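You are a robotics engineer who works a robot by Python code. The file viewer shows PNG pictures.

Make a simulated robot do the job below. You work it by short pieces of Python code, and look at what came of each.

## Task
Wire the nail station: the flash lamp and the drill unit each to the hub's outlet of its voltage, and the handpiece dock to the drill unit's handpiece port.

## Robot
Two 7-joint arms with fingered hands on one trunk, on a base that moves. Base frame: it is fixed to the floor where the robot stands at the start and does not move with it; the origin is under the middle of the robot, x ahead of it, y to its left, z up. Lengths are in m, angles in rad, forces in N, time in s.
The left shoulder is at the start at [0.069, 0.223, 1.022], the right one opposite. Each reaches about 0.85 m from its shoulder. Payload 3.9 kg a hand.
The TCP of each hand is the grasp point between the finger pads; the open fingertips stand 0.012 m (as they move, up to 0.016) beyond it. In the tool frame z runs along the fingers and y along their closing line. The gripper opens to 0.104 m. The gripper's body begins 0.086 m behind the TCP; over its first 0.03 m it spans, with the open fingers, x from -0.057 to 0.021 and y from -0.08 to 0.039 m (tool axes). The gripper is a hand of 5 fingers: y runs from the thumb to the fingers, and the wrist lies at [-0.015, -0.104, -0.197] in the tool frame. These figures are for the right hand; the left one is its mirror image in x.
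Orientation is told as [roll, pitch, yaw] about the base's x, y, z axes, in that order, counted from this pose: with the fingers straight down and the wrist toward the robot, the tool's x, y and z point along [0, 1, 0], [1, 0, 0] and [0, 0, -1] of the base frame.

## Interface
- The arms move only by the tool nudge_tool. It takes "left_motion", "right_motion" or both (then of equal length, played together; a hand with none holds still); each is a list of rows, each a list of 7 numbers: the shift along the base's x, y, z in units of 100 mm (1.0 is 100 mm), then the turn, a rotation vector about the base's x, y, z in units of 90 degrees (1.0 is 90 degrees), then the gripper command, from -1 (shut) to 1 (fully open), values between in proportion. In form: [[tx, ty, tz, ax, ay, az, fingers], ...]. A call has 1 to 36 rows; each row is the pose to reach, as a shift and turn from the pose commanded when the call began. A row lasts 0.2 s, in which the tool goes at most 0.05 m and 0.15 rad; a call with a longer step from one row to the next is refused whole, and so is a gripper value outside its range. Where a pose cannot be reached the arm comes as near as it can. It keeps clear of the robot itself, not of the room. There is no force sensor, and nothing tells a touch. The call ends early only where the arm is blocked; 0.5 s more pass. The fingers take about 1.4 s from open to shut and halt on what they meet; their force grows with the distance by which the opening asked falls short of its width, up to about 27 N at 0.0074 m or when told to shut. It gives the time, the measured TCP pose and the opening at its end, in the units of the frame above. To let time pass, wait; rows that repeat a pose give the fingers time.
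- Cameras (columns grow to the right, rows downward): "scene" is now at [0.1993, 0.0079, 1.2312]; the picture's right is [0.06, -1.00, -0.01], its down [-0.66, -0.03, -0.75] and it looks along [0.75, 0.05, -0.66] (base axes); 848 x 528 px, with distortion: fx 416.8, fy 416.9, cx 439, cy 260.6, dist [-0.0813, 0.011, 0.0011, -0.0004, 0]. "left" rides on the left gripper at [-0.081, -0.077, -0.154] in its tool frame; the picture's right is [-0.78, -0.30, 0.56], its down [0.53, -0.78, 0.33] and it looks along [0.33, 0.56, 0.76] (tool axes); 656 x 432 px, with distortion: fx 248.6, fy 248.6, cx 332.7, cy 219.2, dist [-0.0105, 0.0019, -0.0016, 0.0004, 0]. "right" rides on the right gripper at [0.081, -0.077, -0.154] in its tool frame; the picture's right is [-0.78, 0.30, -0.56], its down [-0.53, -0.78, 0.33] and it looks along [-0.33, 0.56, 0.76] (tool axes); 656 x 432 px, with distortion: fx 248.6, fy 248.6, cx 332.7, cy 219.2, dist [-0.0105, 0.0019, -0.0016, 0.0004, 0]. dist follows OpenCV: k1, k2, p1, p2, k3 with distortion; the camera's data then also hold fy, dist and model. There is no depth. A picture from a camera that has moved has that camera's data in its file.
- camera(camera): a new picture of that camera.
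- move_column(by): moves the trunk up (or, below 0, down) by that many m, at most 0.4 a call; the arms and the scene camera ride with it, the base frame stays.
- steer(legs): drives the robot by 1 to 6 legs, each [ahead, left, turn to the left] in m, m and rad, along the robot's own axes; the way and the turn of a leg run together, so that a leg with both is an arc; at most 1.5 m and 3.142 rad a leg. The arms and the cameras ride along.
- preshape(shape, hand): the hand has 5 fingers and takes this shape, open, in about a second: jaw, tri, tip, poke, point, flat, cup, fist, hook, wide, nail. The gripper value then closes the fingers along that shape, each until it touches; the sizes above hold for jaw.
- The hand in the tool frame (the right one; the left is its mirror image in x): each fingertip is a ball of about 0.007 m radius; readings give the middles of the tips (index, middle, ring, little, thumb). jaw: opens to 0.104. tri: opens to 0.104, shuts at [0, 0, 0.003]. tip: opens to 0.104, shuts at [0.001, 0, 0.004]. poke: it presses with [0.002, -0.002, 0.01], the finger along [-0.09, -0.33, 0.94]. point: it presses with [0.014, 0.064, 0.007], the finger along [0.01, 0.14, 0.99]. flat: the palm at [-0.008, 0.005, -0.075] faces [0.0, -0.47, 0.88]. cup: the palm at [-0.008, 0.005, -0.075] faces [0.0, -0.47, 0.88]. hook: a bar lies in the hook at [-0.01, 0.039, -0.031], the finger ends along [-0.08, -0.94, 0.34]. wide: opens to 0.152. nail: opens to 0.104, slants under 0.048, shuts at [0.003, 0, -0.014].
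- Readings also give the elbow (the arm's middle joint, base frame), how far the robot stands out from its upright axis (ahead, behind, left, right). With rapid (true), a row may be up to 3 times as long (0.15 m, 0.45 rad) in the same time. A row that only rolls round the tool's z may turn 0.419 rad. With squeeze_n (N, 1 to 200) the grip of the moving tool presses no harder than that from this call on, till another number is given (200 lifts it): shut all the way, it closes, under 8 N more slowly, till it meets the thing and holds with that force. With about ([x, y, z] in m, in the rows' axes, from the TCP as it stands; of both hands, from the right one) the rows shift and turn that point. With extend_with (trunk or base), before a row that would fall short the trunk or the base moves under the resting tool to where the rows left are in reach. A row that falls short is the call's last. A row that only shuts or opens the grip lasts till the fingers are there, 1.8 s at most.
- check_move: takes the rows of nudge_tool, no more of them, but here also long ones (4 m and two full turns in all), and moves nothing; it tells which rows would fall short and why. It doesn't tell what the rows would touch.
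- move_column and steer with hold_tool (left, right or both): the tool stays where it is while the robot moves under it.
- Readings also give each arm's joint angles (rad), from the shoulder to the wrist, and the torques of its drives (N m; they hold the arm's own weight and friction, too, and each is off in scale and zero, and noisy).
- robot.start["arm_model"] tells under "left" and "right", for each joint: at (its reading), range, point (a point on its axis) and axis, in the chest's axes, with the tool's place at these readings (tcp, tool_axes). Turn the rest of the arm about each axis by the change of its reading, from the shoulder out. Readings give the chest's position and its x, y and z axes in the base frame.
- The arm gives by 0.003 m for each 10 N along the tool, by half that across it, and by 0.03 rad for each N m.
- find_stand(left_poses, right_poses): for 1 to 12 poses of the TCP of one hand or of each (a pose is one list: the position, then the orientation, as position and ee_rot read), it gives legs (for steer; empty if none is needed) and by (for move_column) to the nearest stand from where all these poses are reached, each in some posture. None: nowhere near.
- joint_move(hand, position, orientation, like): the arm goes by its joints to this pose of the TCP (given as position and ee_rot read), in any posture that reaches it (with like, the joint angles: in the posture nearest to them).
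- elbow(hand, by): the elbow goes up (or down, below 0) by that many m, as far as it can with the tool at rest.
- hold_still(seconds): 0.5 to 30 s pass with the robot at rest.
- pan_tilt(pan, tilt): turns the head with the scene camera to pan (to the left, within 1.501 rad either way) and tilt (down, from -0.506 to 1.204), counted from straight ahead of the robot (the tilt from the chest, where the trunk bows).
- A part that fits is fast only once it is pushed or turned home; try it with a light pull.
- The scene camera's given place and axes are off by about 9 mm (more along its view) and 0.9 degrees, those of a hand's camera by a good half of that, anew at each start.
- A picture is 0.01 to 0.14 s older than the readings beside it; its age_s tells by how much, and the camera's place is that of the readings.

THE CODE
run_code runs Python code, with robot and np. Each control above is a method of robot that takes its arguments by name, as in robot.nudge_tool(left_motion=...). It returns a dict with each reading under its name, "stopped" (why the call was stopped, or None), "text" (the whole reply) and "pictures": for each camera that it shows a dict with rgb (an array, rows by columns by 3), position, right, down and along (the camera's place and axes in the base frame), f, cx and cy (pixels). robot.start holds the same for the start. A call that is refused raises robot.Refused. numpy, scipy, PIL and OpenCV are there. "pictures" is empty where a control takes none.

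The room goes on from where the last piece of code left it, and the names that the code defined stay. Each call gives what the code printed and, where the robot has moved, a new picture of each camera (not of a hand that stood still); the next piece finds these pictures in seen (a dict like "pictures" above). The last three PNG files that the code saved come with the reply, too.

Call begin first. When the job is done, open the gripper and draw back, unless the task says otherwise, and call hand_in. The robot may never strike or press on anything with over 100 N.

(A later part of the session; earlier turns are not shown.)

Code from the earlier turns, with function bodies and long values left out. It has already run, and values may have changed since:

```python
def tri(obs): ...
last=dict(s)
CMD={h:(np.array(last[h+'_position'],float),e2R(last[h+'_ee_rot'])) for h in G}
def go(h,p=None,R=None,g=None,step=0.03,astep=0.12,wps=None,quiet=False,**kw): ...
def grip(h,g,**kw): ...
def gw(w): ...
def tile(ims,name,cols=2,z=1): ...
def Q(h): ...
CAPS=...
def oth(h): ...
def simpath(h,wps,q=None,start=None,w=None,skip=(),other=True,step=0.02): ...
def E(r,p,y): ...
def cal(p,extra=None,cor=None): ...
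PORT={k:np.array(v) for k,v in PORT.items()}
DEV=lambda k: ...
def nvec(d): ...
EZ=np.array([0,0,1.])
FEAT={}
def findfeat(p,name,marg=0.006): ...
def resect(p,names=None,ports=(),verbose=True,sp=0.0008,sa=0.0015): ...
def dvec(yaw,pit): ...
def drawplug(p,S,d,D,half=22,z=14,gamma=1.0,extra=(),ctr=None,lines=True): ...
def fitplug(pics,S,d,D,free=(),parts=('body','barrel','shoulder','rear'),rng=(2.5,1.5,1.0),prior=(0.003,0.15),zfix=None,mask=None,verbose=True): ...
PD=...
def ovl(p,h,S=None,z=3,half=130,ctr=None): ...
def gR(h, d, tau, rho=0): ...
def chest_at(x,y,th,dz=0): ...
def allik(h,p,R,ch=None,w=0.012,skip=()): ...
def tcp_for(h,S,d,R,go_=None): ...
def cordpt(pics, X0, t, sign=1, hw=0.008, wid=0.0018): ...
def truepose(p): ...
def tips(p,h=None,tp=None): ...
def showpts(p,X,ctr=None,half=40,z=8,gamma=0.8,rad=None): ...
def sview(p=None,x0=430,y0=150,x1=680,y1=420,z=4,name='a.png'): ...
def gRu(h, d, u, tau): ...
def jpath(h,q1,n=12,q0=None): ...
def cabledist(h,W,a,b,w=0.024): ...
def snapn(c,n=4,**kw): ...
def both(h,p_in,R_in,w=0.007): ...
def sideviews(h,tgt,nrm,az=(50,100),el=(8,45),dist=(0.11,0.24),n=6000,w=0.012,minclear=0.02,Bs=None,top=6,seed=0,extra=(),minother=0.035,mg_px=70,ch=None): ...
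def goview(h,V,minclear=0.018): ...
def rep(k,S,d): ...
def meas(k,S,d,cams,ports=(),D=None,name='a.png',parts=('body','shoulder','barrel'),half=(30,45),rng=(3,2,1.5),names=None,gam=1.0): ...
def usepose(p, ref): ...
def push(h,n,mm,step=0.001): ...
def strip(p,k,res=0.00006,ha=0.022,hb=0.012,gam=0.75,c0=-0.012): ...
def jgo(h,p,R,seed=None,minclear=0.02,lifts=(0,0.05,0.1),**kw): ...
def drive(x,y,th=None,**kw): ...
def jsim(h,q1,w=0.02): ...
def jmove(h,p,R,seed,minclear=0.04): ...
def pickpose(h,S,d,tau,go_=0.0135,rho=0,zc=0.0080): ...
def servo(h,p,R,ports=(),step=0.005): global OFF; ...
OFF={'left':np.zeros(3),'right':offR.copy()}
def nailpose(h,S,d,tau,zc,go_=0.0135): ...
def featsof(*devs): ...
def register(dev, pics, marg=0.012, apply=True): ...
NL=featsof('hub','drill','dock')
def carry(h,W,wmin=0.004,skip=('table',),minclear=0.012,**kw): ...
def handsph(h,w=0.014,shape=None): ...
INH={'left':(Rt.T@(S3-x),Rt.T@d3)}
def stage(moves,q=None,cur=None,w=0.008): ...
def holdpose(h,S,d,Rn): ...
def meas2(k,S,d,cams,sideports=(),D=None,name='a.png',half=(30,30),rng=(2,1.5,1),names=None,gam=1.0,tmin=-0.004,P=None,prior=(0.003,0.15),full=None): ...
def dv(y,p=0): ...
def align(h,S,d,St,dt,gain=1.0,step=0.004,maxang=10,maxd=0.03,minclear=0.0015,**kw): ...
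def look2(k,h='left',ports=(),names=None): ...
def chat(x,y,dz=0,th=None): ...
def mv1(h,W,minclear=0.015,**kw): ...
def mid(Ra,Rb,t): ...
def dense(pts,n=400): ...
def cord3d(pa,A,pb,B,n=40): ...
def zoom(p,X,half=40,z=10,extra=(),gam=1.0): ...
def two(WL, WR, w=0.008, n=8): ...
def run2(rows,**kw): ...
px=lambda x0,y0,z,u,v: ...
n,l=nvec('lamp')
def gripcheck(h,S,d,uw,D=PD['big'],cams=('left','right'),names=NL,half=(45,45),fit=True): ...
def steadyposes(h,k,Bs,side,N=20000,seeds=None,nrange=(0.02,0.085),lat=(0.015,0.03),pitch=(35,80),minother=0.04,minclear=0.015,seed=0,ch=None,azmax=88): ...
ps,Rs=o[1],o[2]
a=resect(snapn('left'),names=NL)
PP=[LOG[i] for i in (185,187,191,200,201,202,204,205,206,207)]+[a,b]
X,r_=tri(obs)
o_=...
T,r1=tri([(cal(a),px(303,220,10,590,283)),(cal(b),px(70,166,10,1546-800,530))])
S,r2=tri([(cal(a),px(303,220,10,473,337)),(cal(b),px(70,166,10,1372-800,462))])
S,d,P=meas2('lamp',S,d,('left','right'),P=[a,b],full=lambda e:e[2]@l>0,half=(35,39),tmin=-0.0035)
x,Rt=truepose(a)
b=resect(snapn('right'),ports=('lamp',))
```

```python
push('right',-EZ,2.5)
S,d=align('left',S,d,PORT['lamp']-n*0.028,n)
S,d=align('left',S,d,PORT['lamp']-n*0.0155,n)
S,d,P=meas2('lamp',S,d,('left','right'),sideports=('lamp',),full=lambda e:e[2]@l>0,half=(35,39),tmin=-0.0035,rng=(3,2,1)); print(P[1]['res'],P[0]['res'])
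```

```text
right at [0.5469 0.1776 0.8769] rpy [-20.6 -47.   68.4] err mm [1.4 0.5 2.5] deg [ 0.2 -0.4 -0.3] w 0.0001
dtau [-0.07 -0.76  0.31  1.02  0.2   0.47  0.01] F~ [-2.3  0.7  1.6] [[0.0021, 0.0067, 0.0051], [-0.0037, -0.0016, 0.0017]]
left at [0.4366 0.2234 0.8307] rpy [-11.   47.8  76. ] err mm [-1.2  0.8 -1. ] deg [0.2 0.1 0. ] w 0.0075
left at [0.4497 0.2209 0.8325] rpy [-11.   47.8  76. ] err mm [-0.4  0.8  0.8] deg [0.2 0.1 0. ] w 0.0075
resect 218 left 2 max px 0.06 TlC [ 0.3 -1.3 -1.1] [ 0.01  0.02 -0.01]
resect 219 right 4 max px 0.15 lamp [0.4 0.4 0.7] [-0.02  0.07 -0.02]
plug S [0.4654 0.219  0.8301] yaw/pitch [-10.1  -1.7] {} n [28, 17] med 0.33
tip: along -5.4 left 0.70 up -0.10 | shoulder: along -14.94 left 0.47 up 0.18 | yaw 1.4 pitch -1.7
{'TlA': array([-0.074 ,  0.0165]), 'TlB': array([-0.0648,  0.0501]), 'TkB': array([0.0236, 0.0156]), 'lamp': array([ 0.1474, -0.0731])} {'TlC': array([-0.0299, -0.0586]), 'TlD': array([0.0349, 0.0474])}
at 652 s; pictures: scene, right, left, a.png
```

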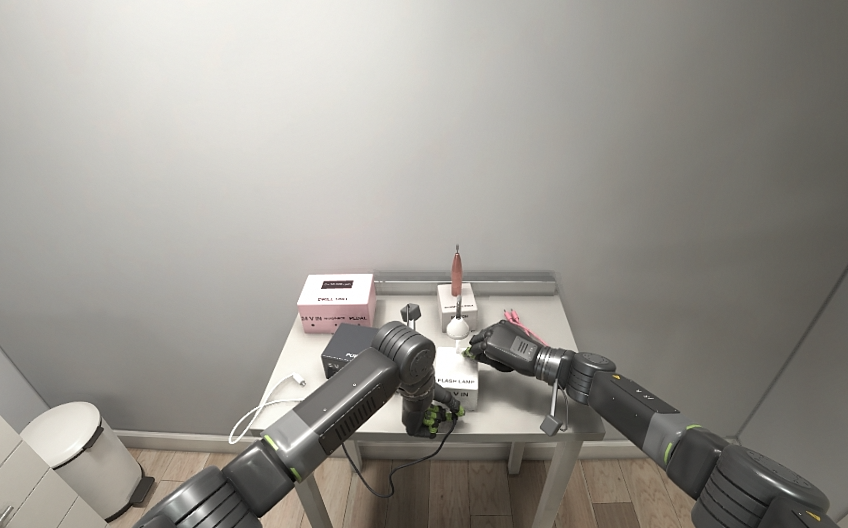

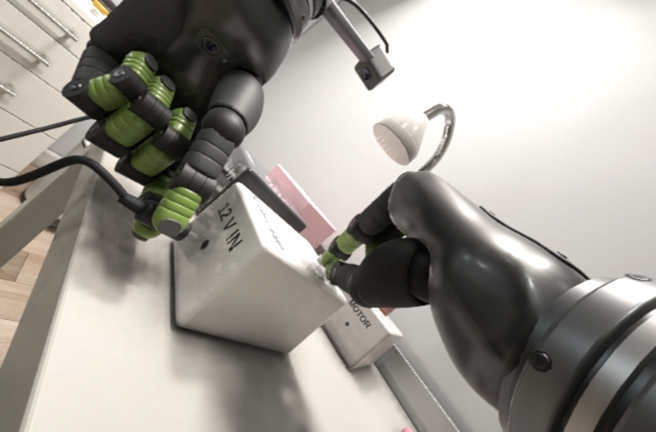

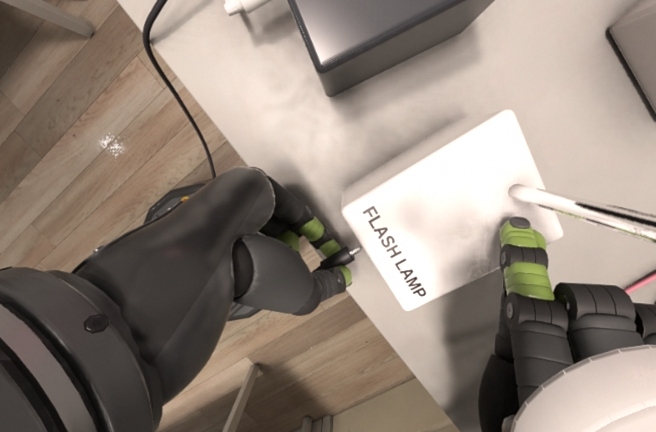

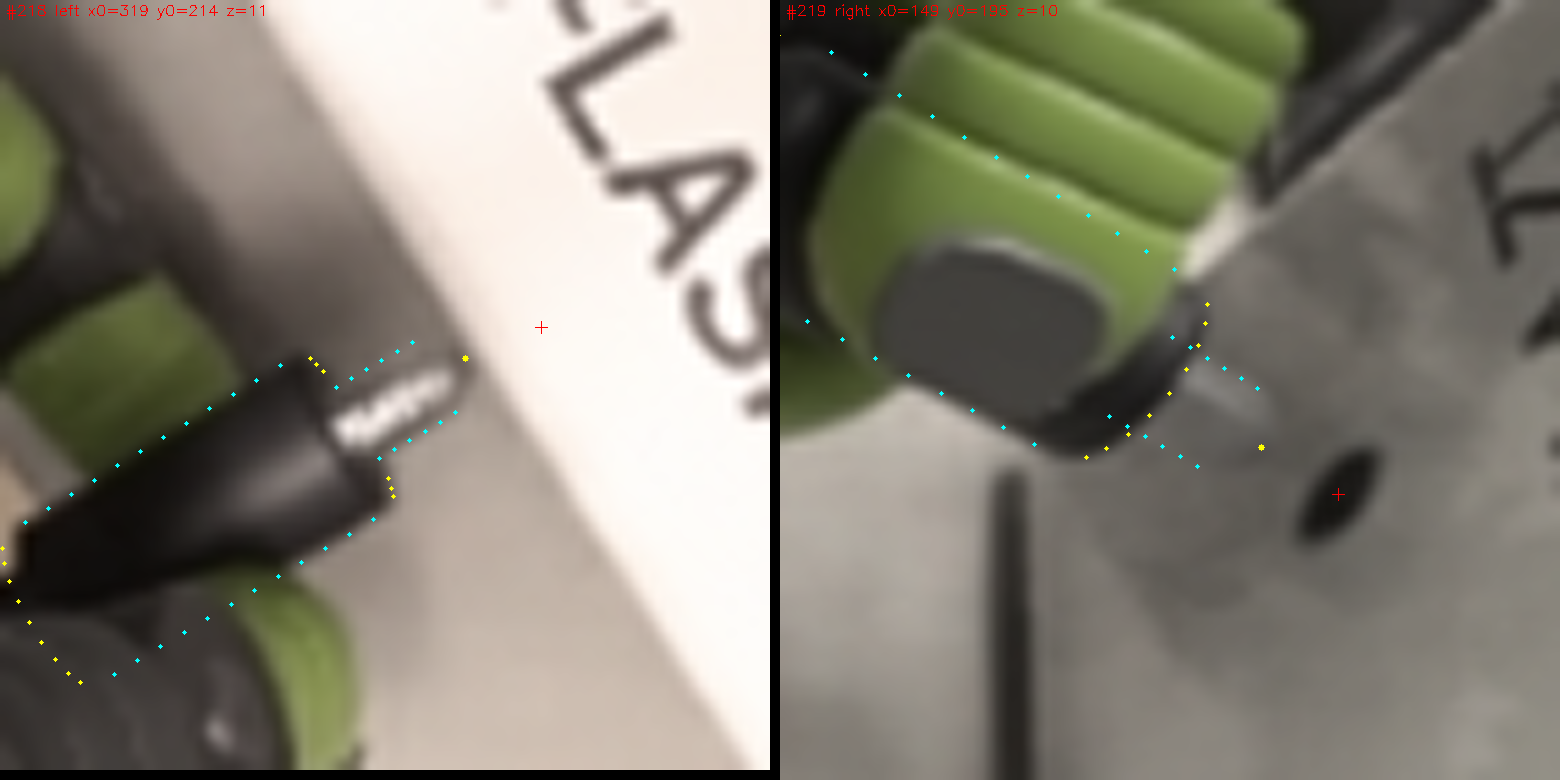

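```python
LF=featsof('lamp')
def look3(k,h='left'):
    F=featsof(DEV(k)); a=resect(snapn(h),names=F,verbose=False); b=resect(snapn(oth(h)),names=F,verbose=False)
    print('adj',(a['adj'][:3]*1e3).round(1),(b['adj'][:3]*1e3).round(1)); return [strip(a,k),strip(b,k)]
go('left',CMD['left'][0]-l*0.0006+n*0.003,step=0.002); ims=[]
push('left',n,3); push('left',n,2); ims+=look3('lamp')
push('left',n,3); ims+=look3('lamp')
tile(ims,'a.png',2)
```

```text
left at [0.4518 0.2198 0.8308] rpy [-11.   47.8  76. ] err mm [-1.1  0.9 -0.9] deg [0.2 0.1 0. ] w 0.0075
left at [0.4544 0.2183 0.8329] rpy [-11.1  47.8  76. ] err mm [-1.5 -0.   1.2] deg [0.2 0.  0.1] w 0.0075
dtau [ 0.19  0.53  0.33  0.09 -0.02 -0.14  0.05] F~ [-0.6  1.4  1.1] [[-0.0017, 0.0107, 0.0036], [-0.002, -0.0112, 0.0032]]
left at [0.4575 0.2172 0.8313] rpy [-10.9  47.9  76. ] err mm [-0.3 -0.7 -0.4] deg [ 0.2  0.1 -0. ] w 0.0077
dtau [ 0.59 -0.03  0.41  0.14 -0.23  0.45  0.02] F~ [ 1.9 -1.  -0.2] [[-0.0008, 0.0106, 0.0039], [-0.002, -0.0112, 0.0032]]
adj [-0.9 -1.4 -0.9] [0.7 0.5 0.1]
left at [0.4595 0.2178 0.831 ] rpy [-10.9  47.9  75.9] err mm [-1.3  0.5 -0.7] deg [ 0.2  0.2 -0.2] w 0.0077
dtau [ 0.71  0.65  0.11  0.34 -0.06  0.09  0.09] F~ [-0.1  1.3  1.5] [[-0.0008, 0.0106, 0.0039], [-0.0011, -0.0114, 0.0033]]
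adj [ 0.  -1.4 -0.7] [0.7 0.4 0.3]
at 656 s; pictures: scene, left, a.png
```

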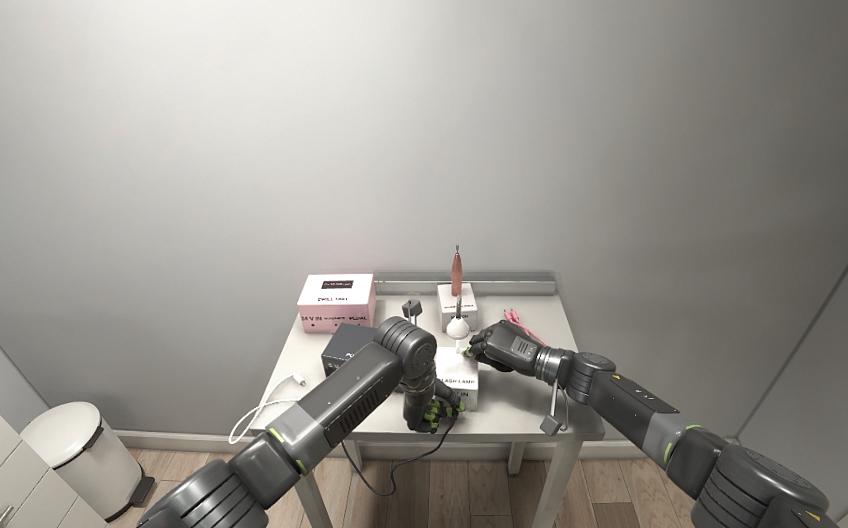

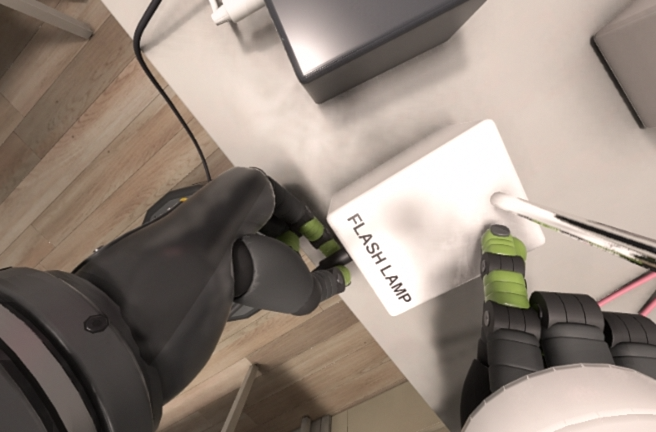

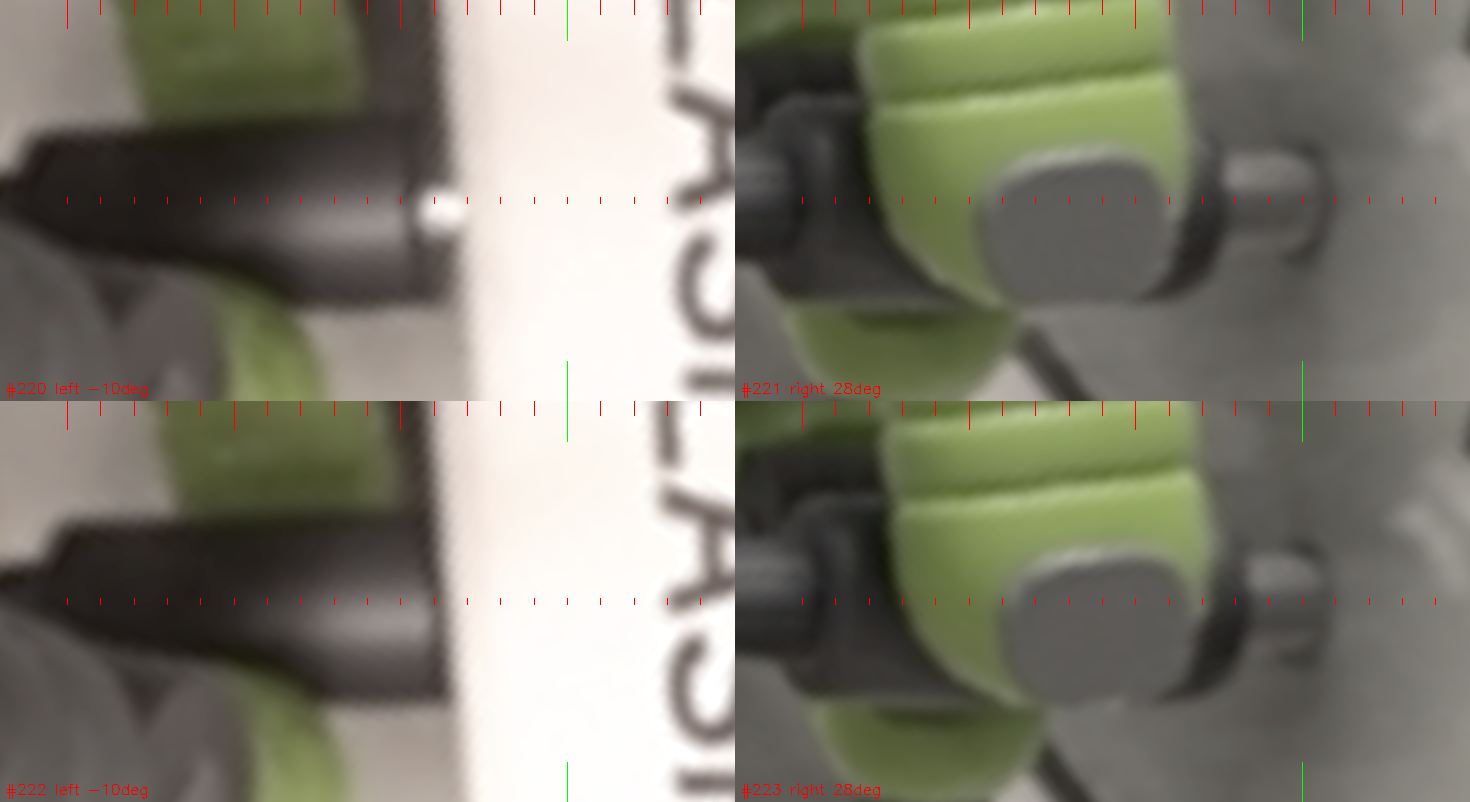

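```python
grip('left',-1,squeeze_n=11); ims=[]
for mm in (3,3):
    push('left',n,mm); ims+=look3('lamp')
tile(ims,'a.png',2)
```

```text
left at [0.4596 0.2181 0.8313] rpy [-10.9  47.9  76. ] err mm [-1.2  0.8 -0.4] deg [ 0.2  0.2 -0. ] w 0.0074
left at [0.4606 0.2181 0.8308] rpy [-10.8  47.9  76. ] err mm [-3.1  1.4 -0.9] deg [ 0.2  0.2 -0.1] w 0.0073
dtau [ 1.28 -0.34  0.35  0.17 -0.28  0.33  0.15] F~ [ 2.1 -1.2  0.4] [[-0.0008, 0.0106, 0.0039], [-0.0003, -0.0095, 0.0028]]
adj [ 0.3 -1.6 -1.1] [0.7 0.4 0.2]
left at [0.4637 0.2165 0.8304] rpy [-10.5  47.8  76.3] err mm [-2.9  0.4 -1.3] deg [ 0.3  0.4 -0.1] w 0.0073
dtau [ 0.89  0.69  0.34  0.1  -0.31  0.44  0.01] F~ [2.  0.1 0.3] [[-0.0008, 0.0106, 0.0039], [-0.0003, -0.0095, 0.0028]]
adj [ 0.6 -0.2 -0.7] [0.7 0.4 0.2]
at 658 s; pictures: scene, left, a.png
```

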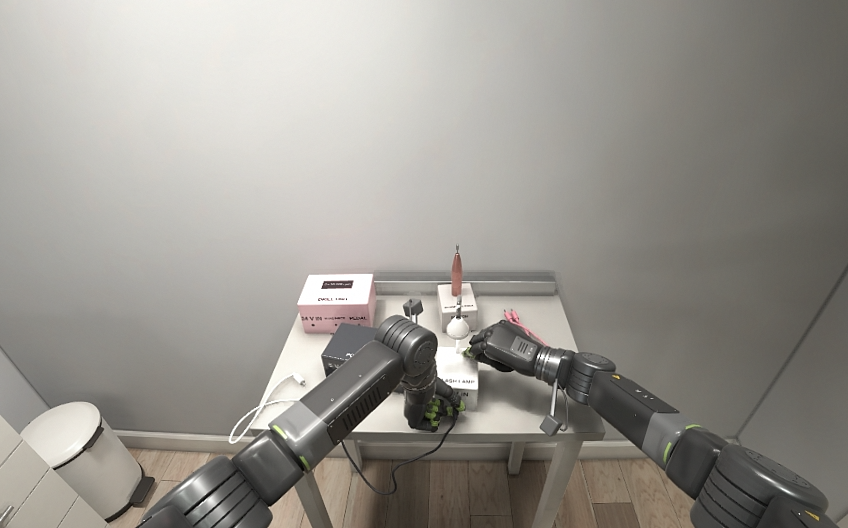

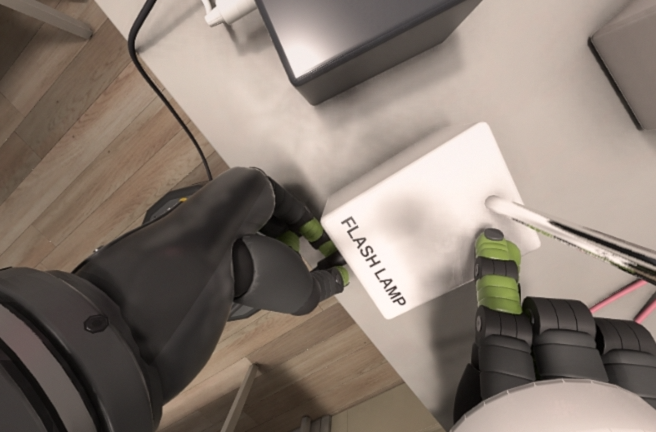

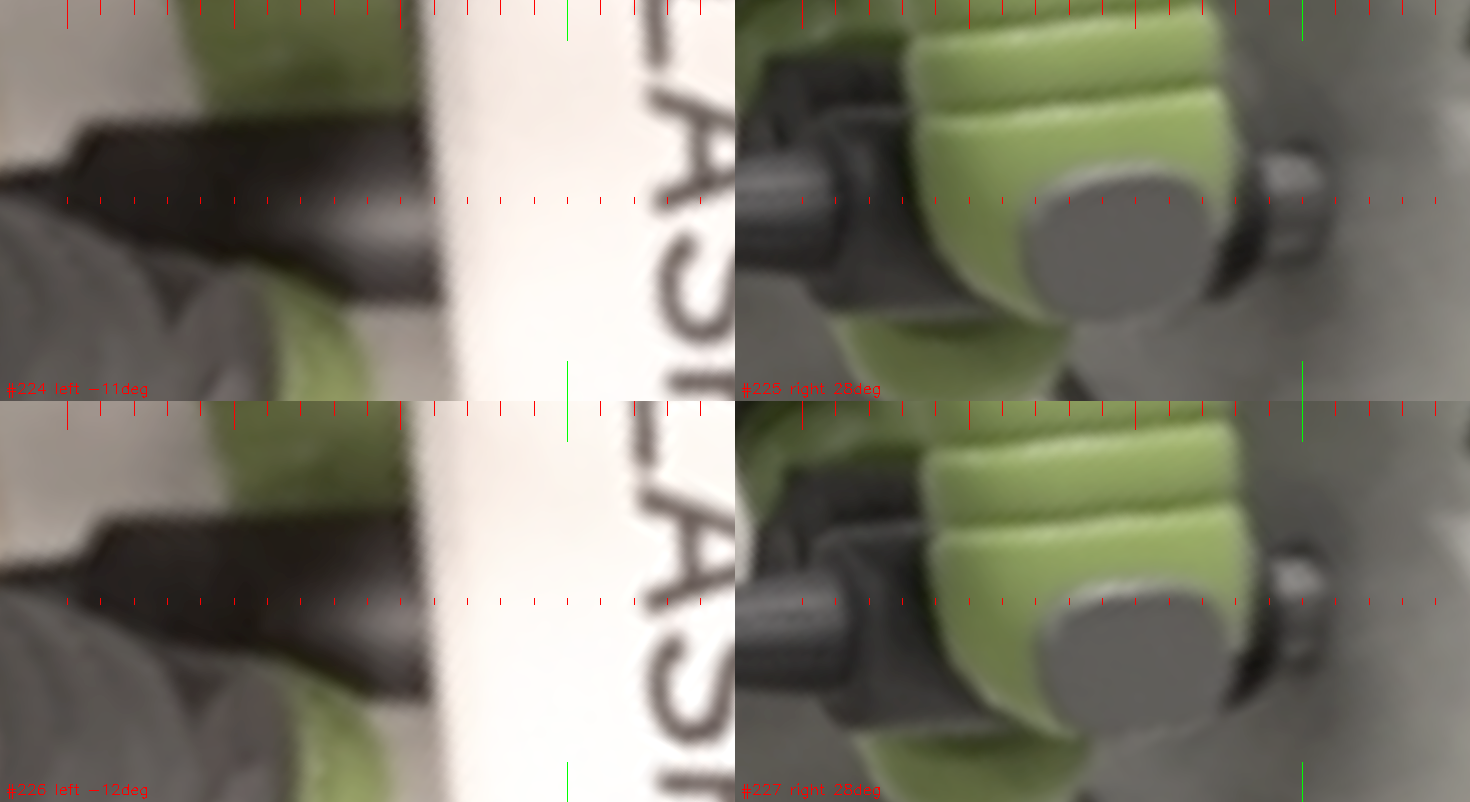

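```python
ims=[]
go('left',CMD['left'][0]+EZ*0.0013+l*0.0003+n*0.0015,step=0.001); ims+=look3('lamp')
push('left',n,2); ims+=look3('lamp')
tile(ims,'a.png',2)
```

```text
left at [0.4645 0.2167 0.8305] rpy [-10.5  47.8  76.3] err mm [-3.7  0.6 -2.5] deg [ 0.3  0.4 -0.1] w 0.007
adj [-1.6  0.2  0.1] [-0.4 -0.1 -0.1]
left at [0.4671 0.2165 0.8314] rpy [-10.4  47.8  76.3] err mm [-3.   0.8 -1.6] deg [ 0.4  0.5 -0.1] w 0.007
dtau [ 0.37  0.21 -0.06 -0.27 -0.08  0.14  0.04] F~ [ 1.3 -0.3 -0.5] [[-0.0008, 0.0106, 0.0039], [-0.0003, -0.0095, 0.0028]]
adj [-2.6  1.7  0.1] [-1.1 -0.5 -0.3]
at 659 s; pictures: scene, left, a.png
```

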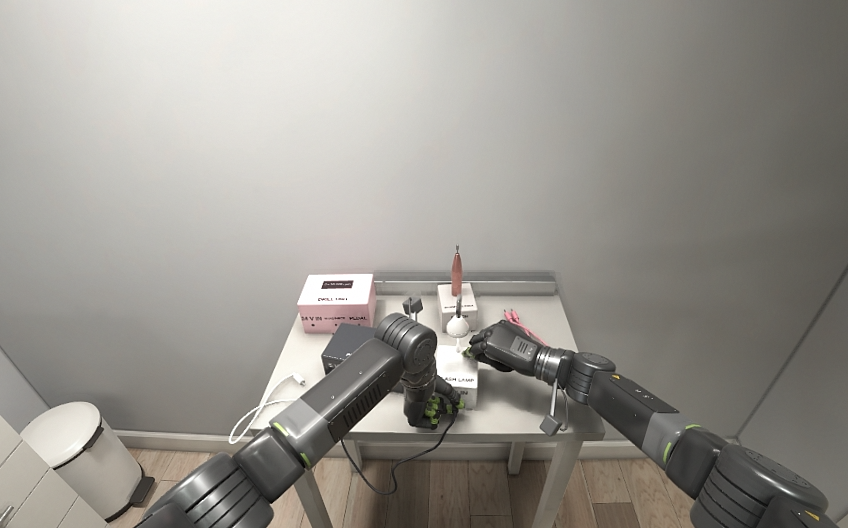

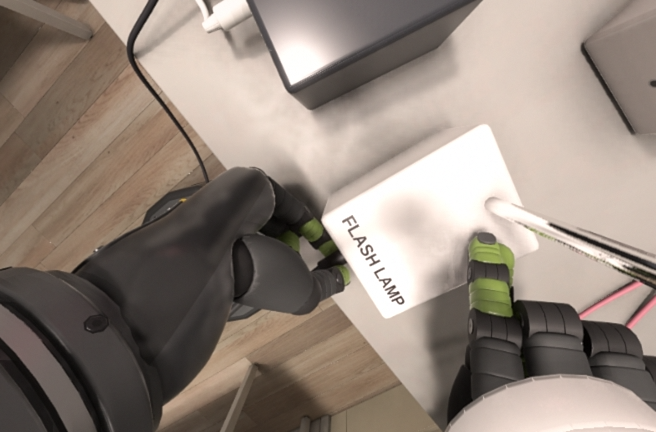

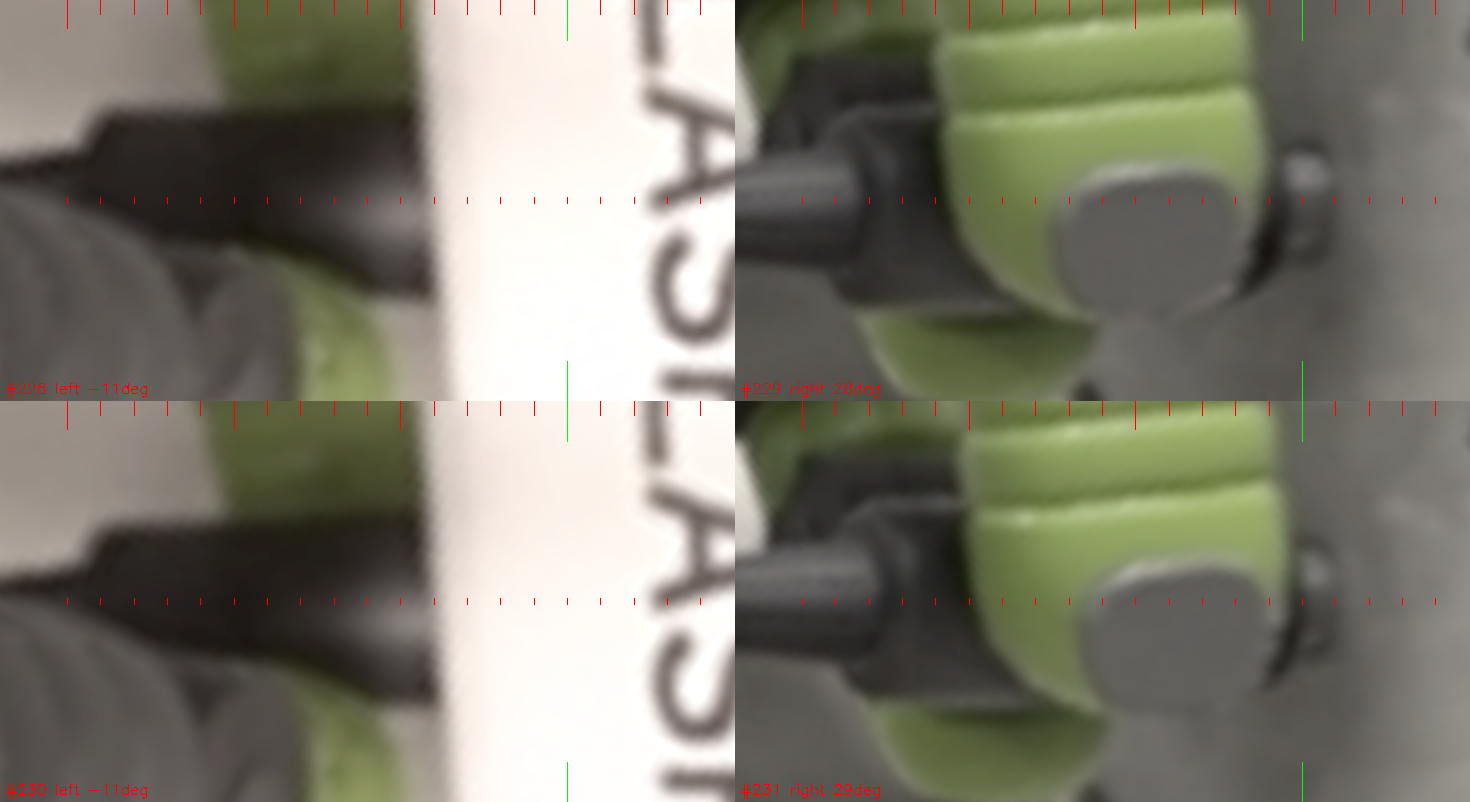

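```python
push('right',-EZ,2.5); push('right',-EZ,2.5)
ims=look3('lamp'); c=resect(snapn('scene'),names=NL); a=resect(snapn('left'),names=NL)
register('lamp',[c,a],apply=False)
tile(ims,'a.png',2)
```

```text
right at [0.547  0.177  0.8752] rpy [-20.6 -47.2  68.6] err mm [ 1.5 -0.1  3.3] deg [ 0.3 -0.4 -0.1] w 0.0001
dtau [-1.45 -0.98 -0.41 -0.76 -0.26 -0.3  -0.12] F~ [ 3.1  1.8 -3.6] [[0.002, 0.0057, 0.0047], [-0.0052, 0.0002, 0.0006]]
right at [0.5449 0.1776 0.8746] rpy [-20.6 -47.   68.5] err mm [-0.6  0.5  5.2] deg [ 0.2 -0.3 -0.2] w 0.0001
dtau [-0.56  0.88 -1.17 -0.23 -0.43 -0.23  0.06] F~ [-1.3 -0.9 -0.9] [[0.002, 0.0057, 0.0047], [-0.0058, 0.0011, 0.0011]]
adj [-2.6  1.7  0.1] [-3.2 -0.1 -0.6]
resect 234 scene 3 max px 0.1 TdrC [ 0.1 -0.  -0. ] [ 0.01  0.01 -0.  ]
resect 235 nothing
lamp moved mm [ 3.06 -1.05] deg -1.14 n 3 max px 0.23
at 661 s; pictures: scene, a.png
```

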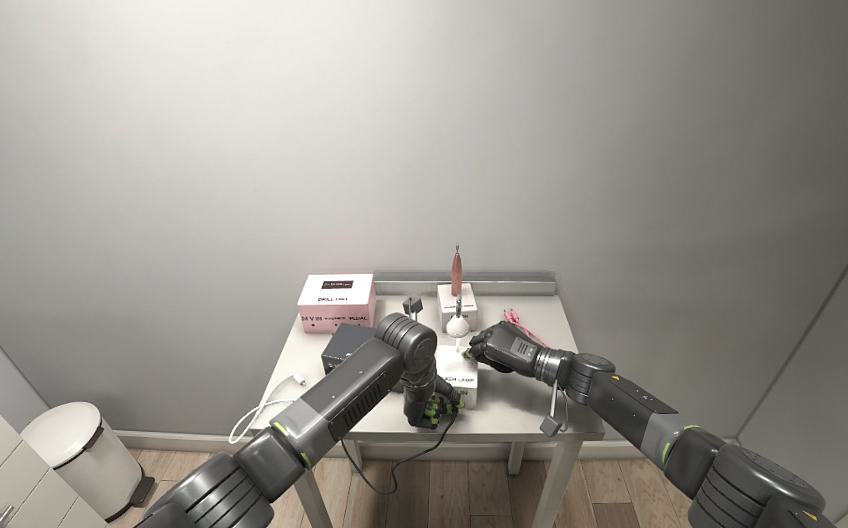

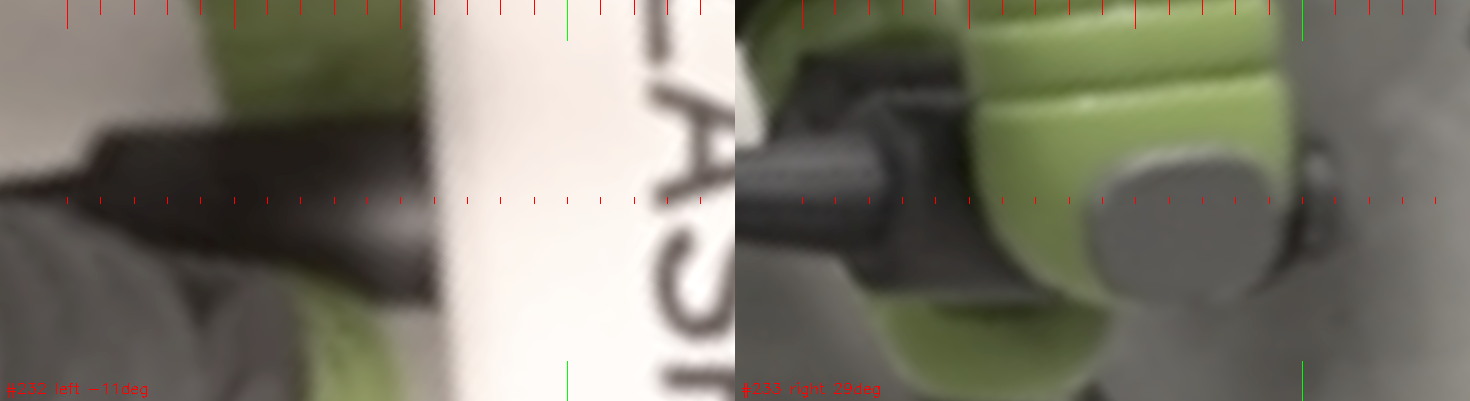

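```python
register('lamp',[c,a]); n,l=nvec('lamp'); ims=[]
go('left',CMD['left'][0]-EZ*0.0003+l*0.0007+n*0.002,step=0.001); ims+=look3('lamp')
push('left',n,2); ims+=look3('lamp')
tile(ims,'a.png',2)
```

```text
lamp moved mm [ 3.06 -1.05] deg -1.14 n 3 max px 0.23
left at [0.4667 0.2167 0.8303] rpy [-10.4  47.8  76.3] err mm [-5.5  0.7 -2.4] deg [ 0.4  0.5 -0.1] w 0.0069
adj [-0.3 -0.5  0. ] [-1.3  1.  -0.4]
left at [0.4707 0.2168 0.8323] rpy [-10.4  47.8  76.1] err mm [-3.5  1.3 -0.4] deg [ 0.3  0.5 -0.2] w 0.0071
dtau [-0.28 -0.08 -0.34  0.02  0.31 -0.3  -0.06] F~ [-1.7  0.8  0.6] [[-0.0008, 0.0106, 0.0039], [-0.0005, -0.0093, 0.0037]]
adj [ 1.3  0.  -0.6] [-1.3  0.9 -0.4]
at 663 s; pictures: scene, left, a.png
```

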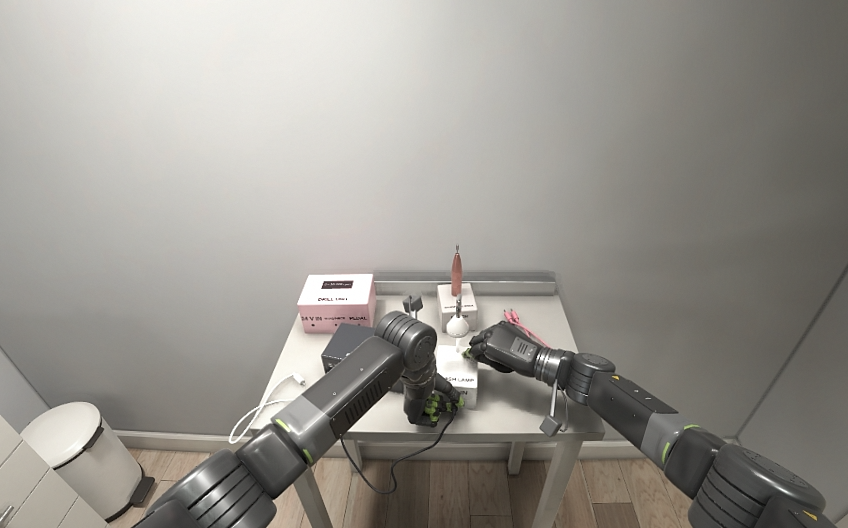

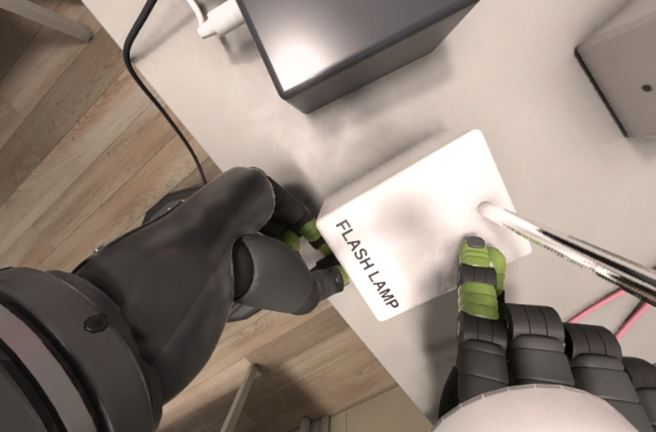

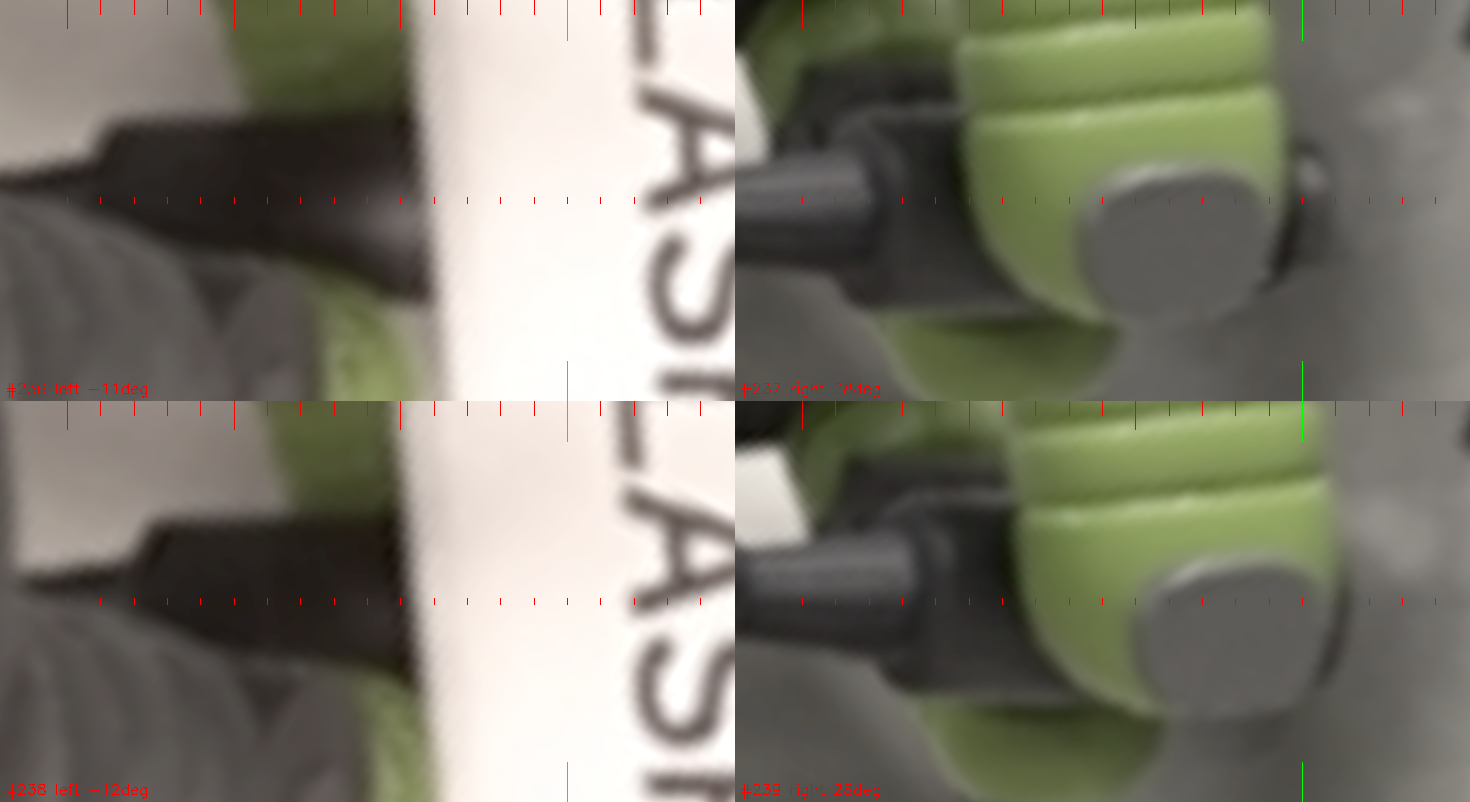

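```python
ims=[]
go('left',CMD['left'][0]-EZ*0.0005+n*0.002,step=0.001); ims+=look3('lamp')
push('left',-n,5); push('left',-n,3.5); ims+=look3('lamp')
tile(ims,'a.png',2)
```

```text
left at [0.4715 0.2158 0.8306] rpy [-10.5  47.8  76.3] err mm [-4.6  0.7 -1.6] deg [ 0.3  0.4 -0. ] w 0.0071
adj [-0.8 -1.  -0.4] [-1.3  1.  -0.4]
left at [0.47   0.2157 0.8323] rpy [-10.8  47.8  76. ] err mm [-1.3 -0.5  0.1] deg [ 0.2  0.2 -0. ] w 0.0071
dtau [-2.56 -0.33 -1.15  0.84  0.76 -1.08 -0.16] F~ [-8.1  3.1  2. ] [[-0.0008, 0.0106, 0.0039], [-0.0017, -0.0096, 0.0034]]
left at [0.4684 0.2176 0.832 ] rpy [-11.2  47.8  75.7] err mm [ 0.6  0.7 -0.2] deg [ 0.2 -0.1 -0. ] w 0.0071
dtau [-3.14 -0.06 -0.66 -0.48  0.46 -1.03 -0.1 ] F~ [-5.   1.7 -1.3] [[-0.0008, 0.0106, 0.0039], [-0.0028, -0.0104, 0.003]]
adj [ 0.3 -0.5 -0.6] [-1.3  1.  -0.4]
at 666 s; pictures: scene, a.png
```

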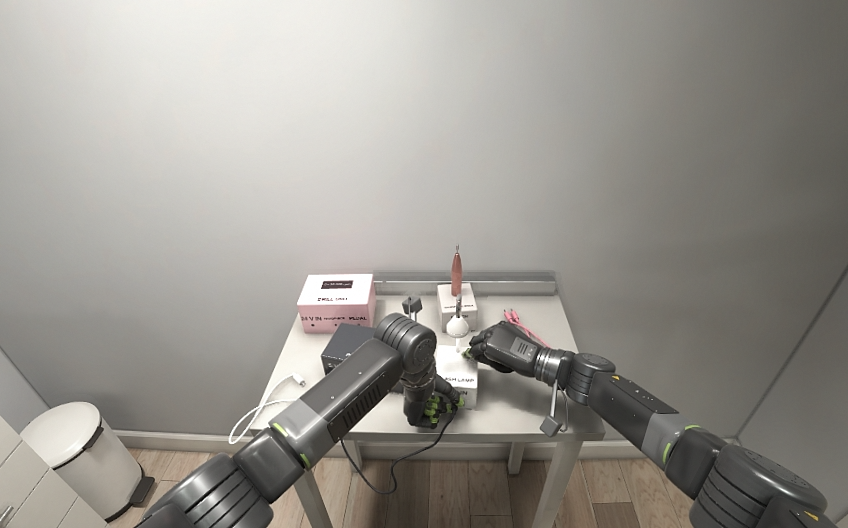

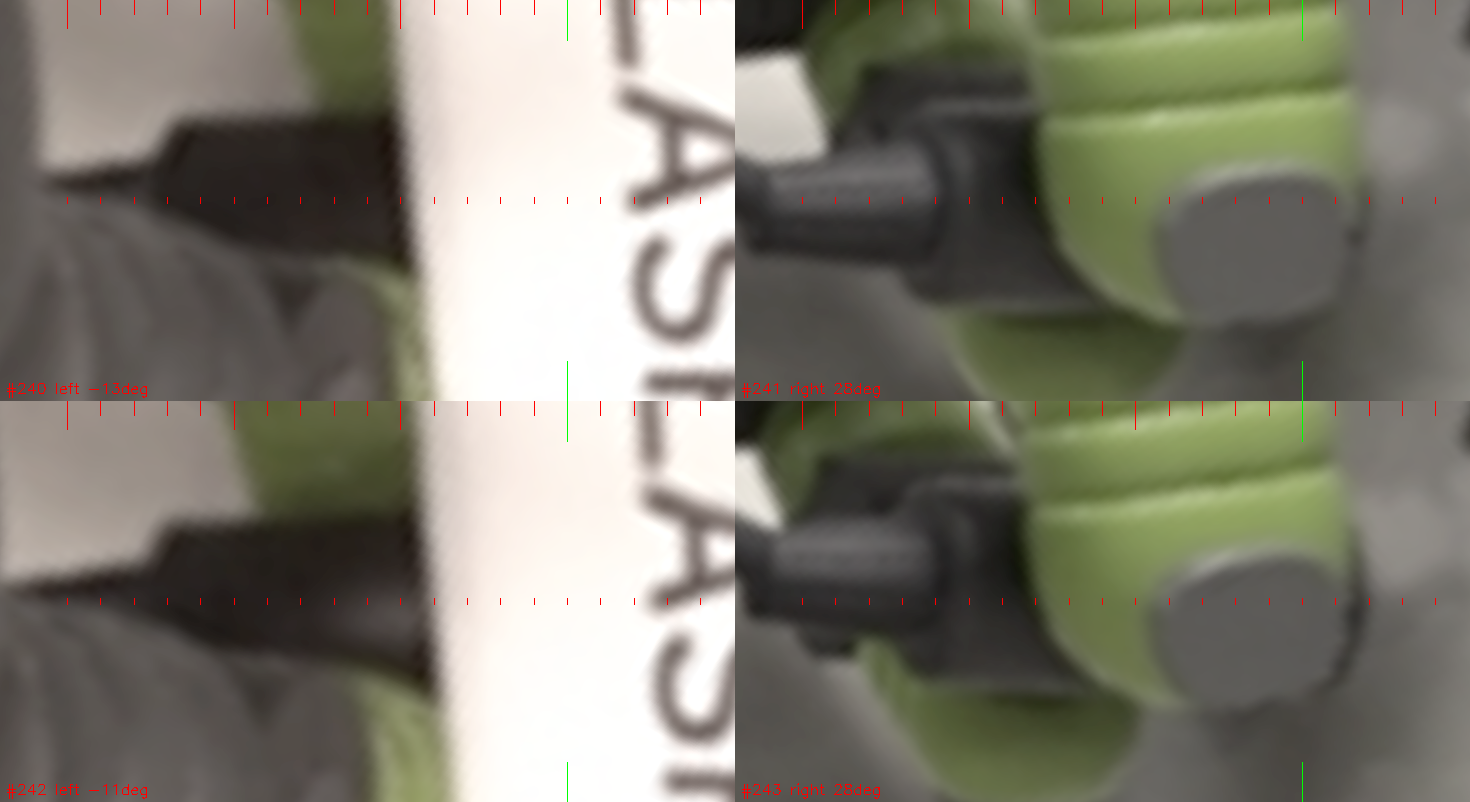

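```python
go('left',CMD['left'][0]-EZ*0.0007+n*0.0035+l*0.0005,step=0.001)
grip('left',gw(0.024))
CAPS['plug_lamp']=(PORT['lamp'].copy(),PORT['lamp']-n*0.028,0.006)
p,R=CMD['left']; W=[(p-R[:,2]*0.03-n*0.004,R),(p-R[:,2]*0.06+EZ*0.05-n*0.04,R)]
print(simpath('left',W,skip=('plug_lamp',)))
go('left',wps=W[:1],step=0.008); go('left',wps=W[1:],step=0.02)
p,R=CMD['right']; go('right',p+EZ*0.02,step=0.004); go('right',p+EZ*0.025-l*0.03,step=0.01)
a=resect(snapn('left'),names=NL); b=resect(snapn('right'),names=NL); c=resect(snapn('scene'),names=NL); register('lamp',[a,b,c])
resect(a); resect(b)
tile([strip(a,'lamp'),strip(b,'lamp')],'a.png',2)
```

```text
left at [0.4688 0.2159 0.8304] rpy [-10.9  47.8  76. ] err mm [-2.6 -0.8 -1.1] deg [ 0.2  0.2 -0. ] w 0.007
left at [0.4702 0.2179 0.8304] rpy [-11.   47.8  76. ] err mm [-1.2  1.2 -1.1] deg [0.2 0.1 0. ] w 0.0223
{'q': array([ 0.8375,  0.2768, -0.8032,  1.5167,  0.8192, -1.6853,  2.4119]), 'err': np.float64(0.0), 'clear': (0.0051, 'lamp', 14, 0), 'other': 0.062}
left at [0.4678 0.2398 0.8497] rpy [-11.   47.8  76. ] err mm [ 0.6 -0.4 -1.5] deg [0.2 0.1 0. ] w 0.0223
left at [0.4313 0.2705 0.9207] rpy [-11.   47.8  76. ] err mm [-0.5 -0.2 -0.2] deg [0.2 0.1 0. ] w 0.0223
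right at [0.5445 0.1775 0.8895] rpy [-20.3 -46.5  68.4] err mm [-1.   0.4  0.1] deg [-0.2  0.  -0.1] w 0.0001
right at [0.5382 0.1484 0.8925] rpy [-20.2 -46.6  68.3] err mm [-0.7  0.5 -1.9] deg [-0.1  0.1 -0.1] w 0.0001
resect 244 left 3 max px 0.03 ThubB [ 0.2 -0.8 -1.1] [ 0.05 -0.01  0.06]
resect 245 right 1 max px 0.01 TkB [-0.4 -0.4  0.1] [ 0.03 -0.03  0.01]
resect 246 scene 1 max px 0.0 TdrC [ 0.  -0.1  0. ] [0.01 0.01 0.  ]
lamp moved mm [0.55 1.13] deg 0.16 n 6 max px 0.36
resect 244 left 5 max px 0.19 ThubB [-0.1 -0.5 -1.1] [0.1  0.01 0.08]
resect 245 right 3 max px 0.02 TkB [-0.3 -0.3  0.4] [ 0.03 -0.04  0.01]
at 676 s; pictures: scene, right, left, a.png
```

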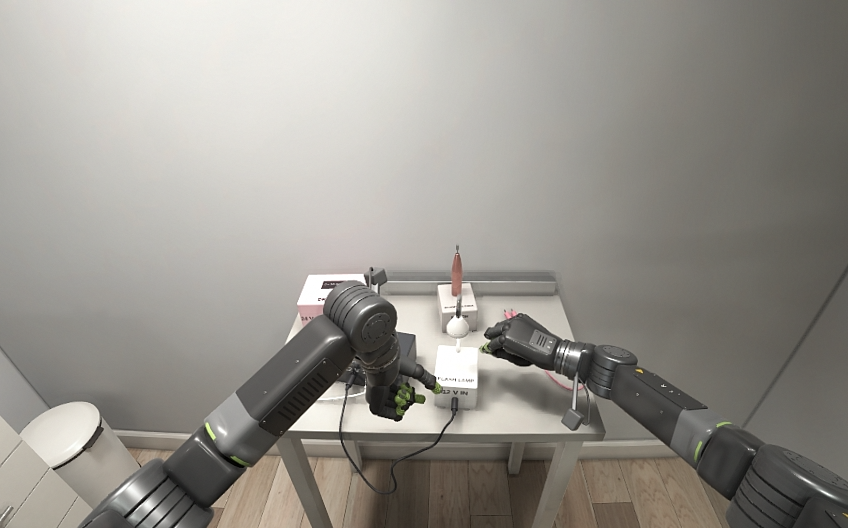

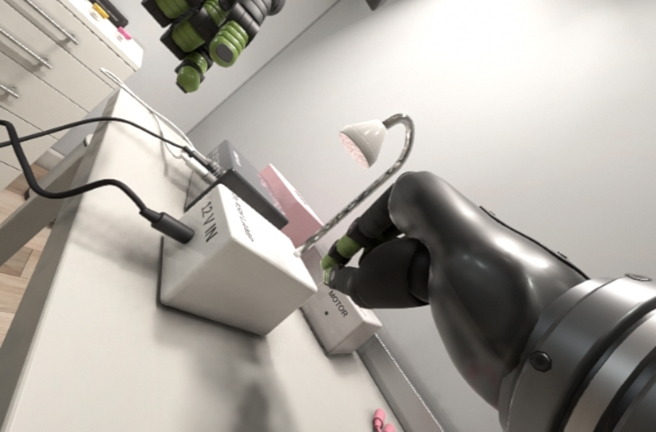

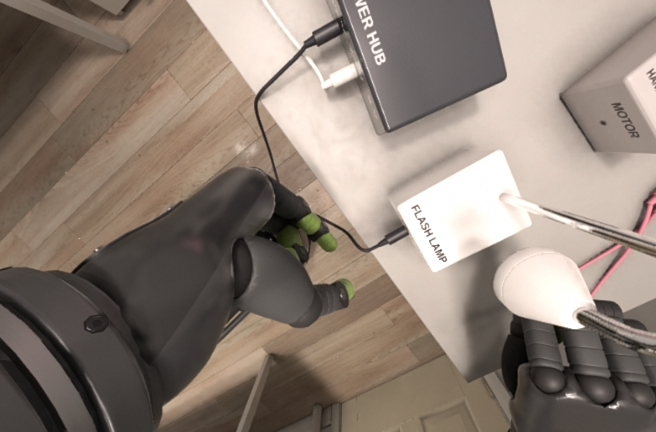

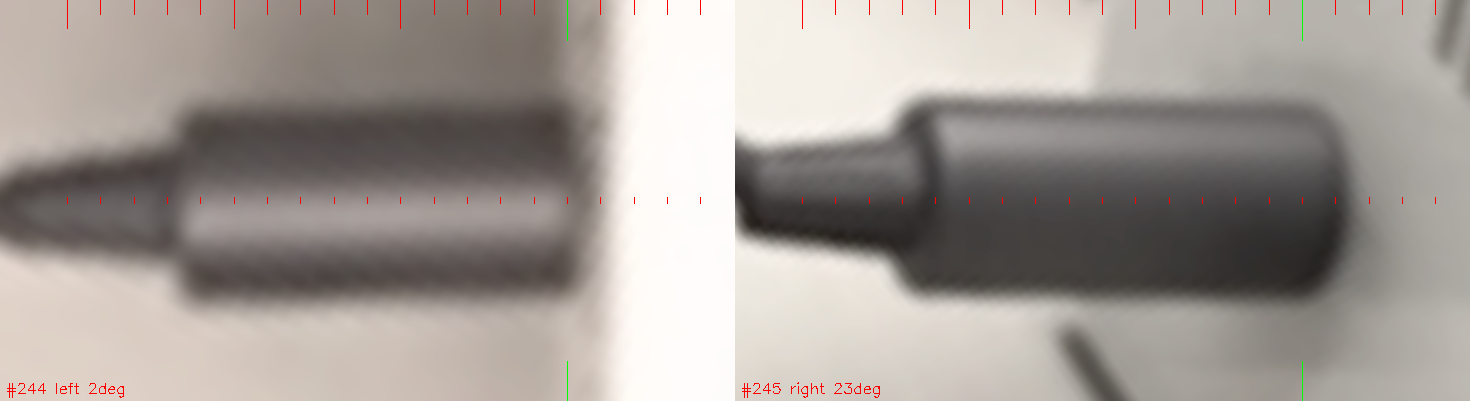

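```python
p,R=CMD['left']; ok=mv1('left',[(p+np.array([-0.05,0.08,0.10]),R),((0.33,0.50,1.05),gR('left',dv(-90),25,0))])
p,R=CMD['right']; ok=ok and mv1('right',[(p+np.array([-0.03,-0.08,0.06]),R),((0.42,0.03,1.05),E(0,-15,20))])
print(Q('left'),Q('right'))
if ok: drive(0.04,0.24)
```

```text
left at [0.3292 0.5015 1.0487] rpy [-25.   -0.2   0. ] err mm [-0.8  1.5 -1.3] deg [-0.  -0.2 -0. ] w 0.0223
right at [0.42   0.0297 1.0516] rpy [ -0.1 -14.9  20.1] err mm [ 0.  -0.3  1.6] deg [-0.1  0.1  0.1] w 0.0001
[ 0.721  1.426 -0.742  2.405  1.028 -1.005  1.339] [ 1.97   1.021 -2.159  1.883  1.147 -0.45   0.681]
base [0.045, 0.2407, -0.143] [0.573, 0.331, 0.616, 0.571]
at 690 s; pictures: scene, right, left
```

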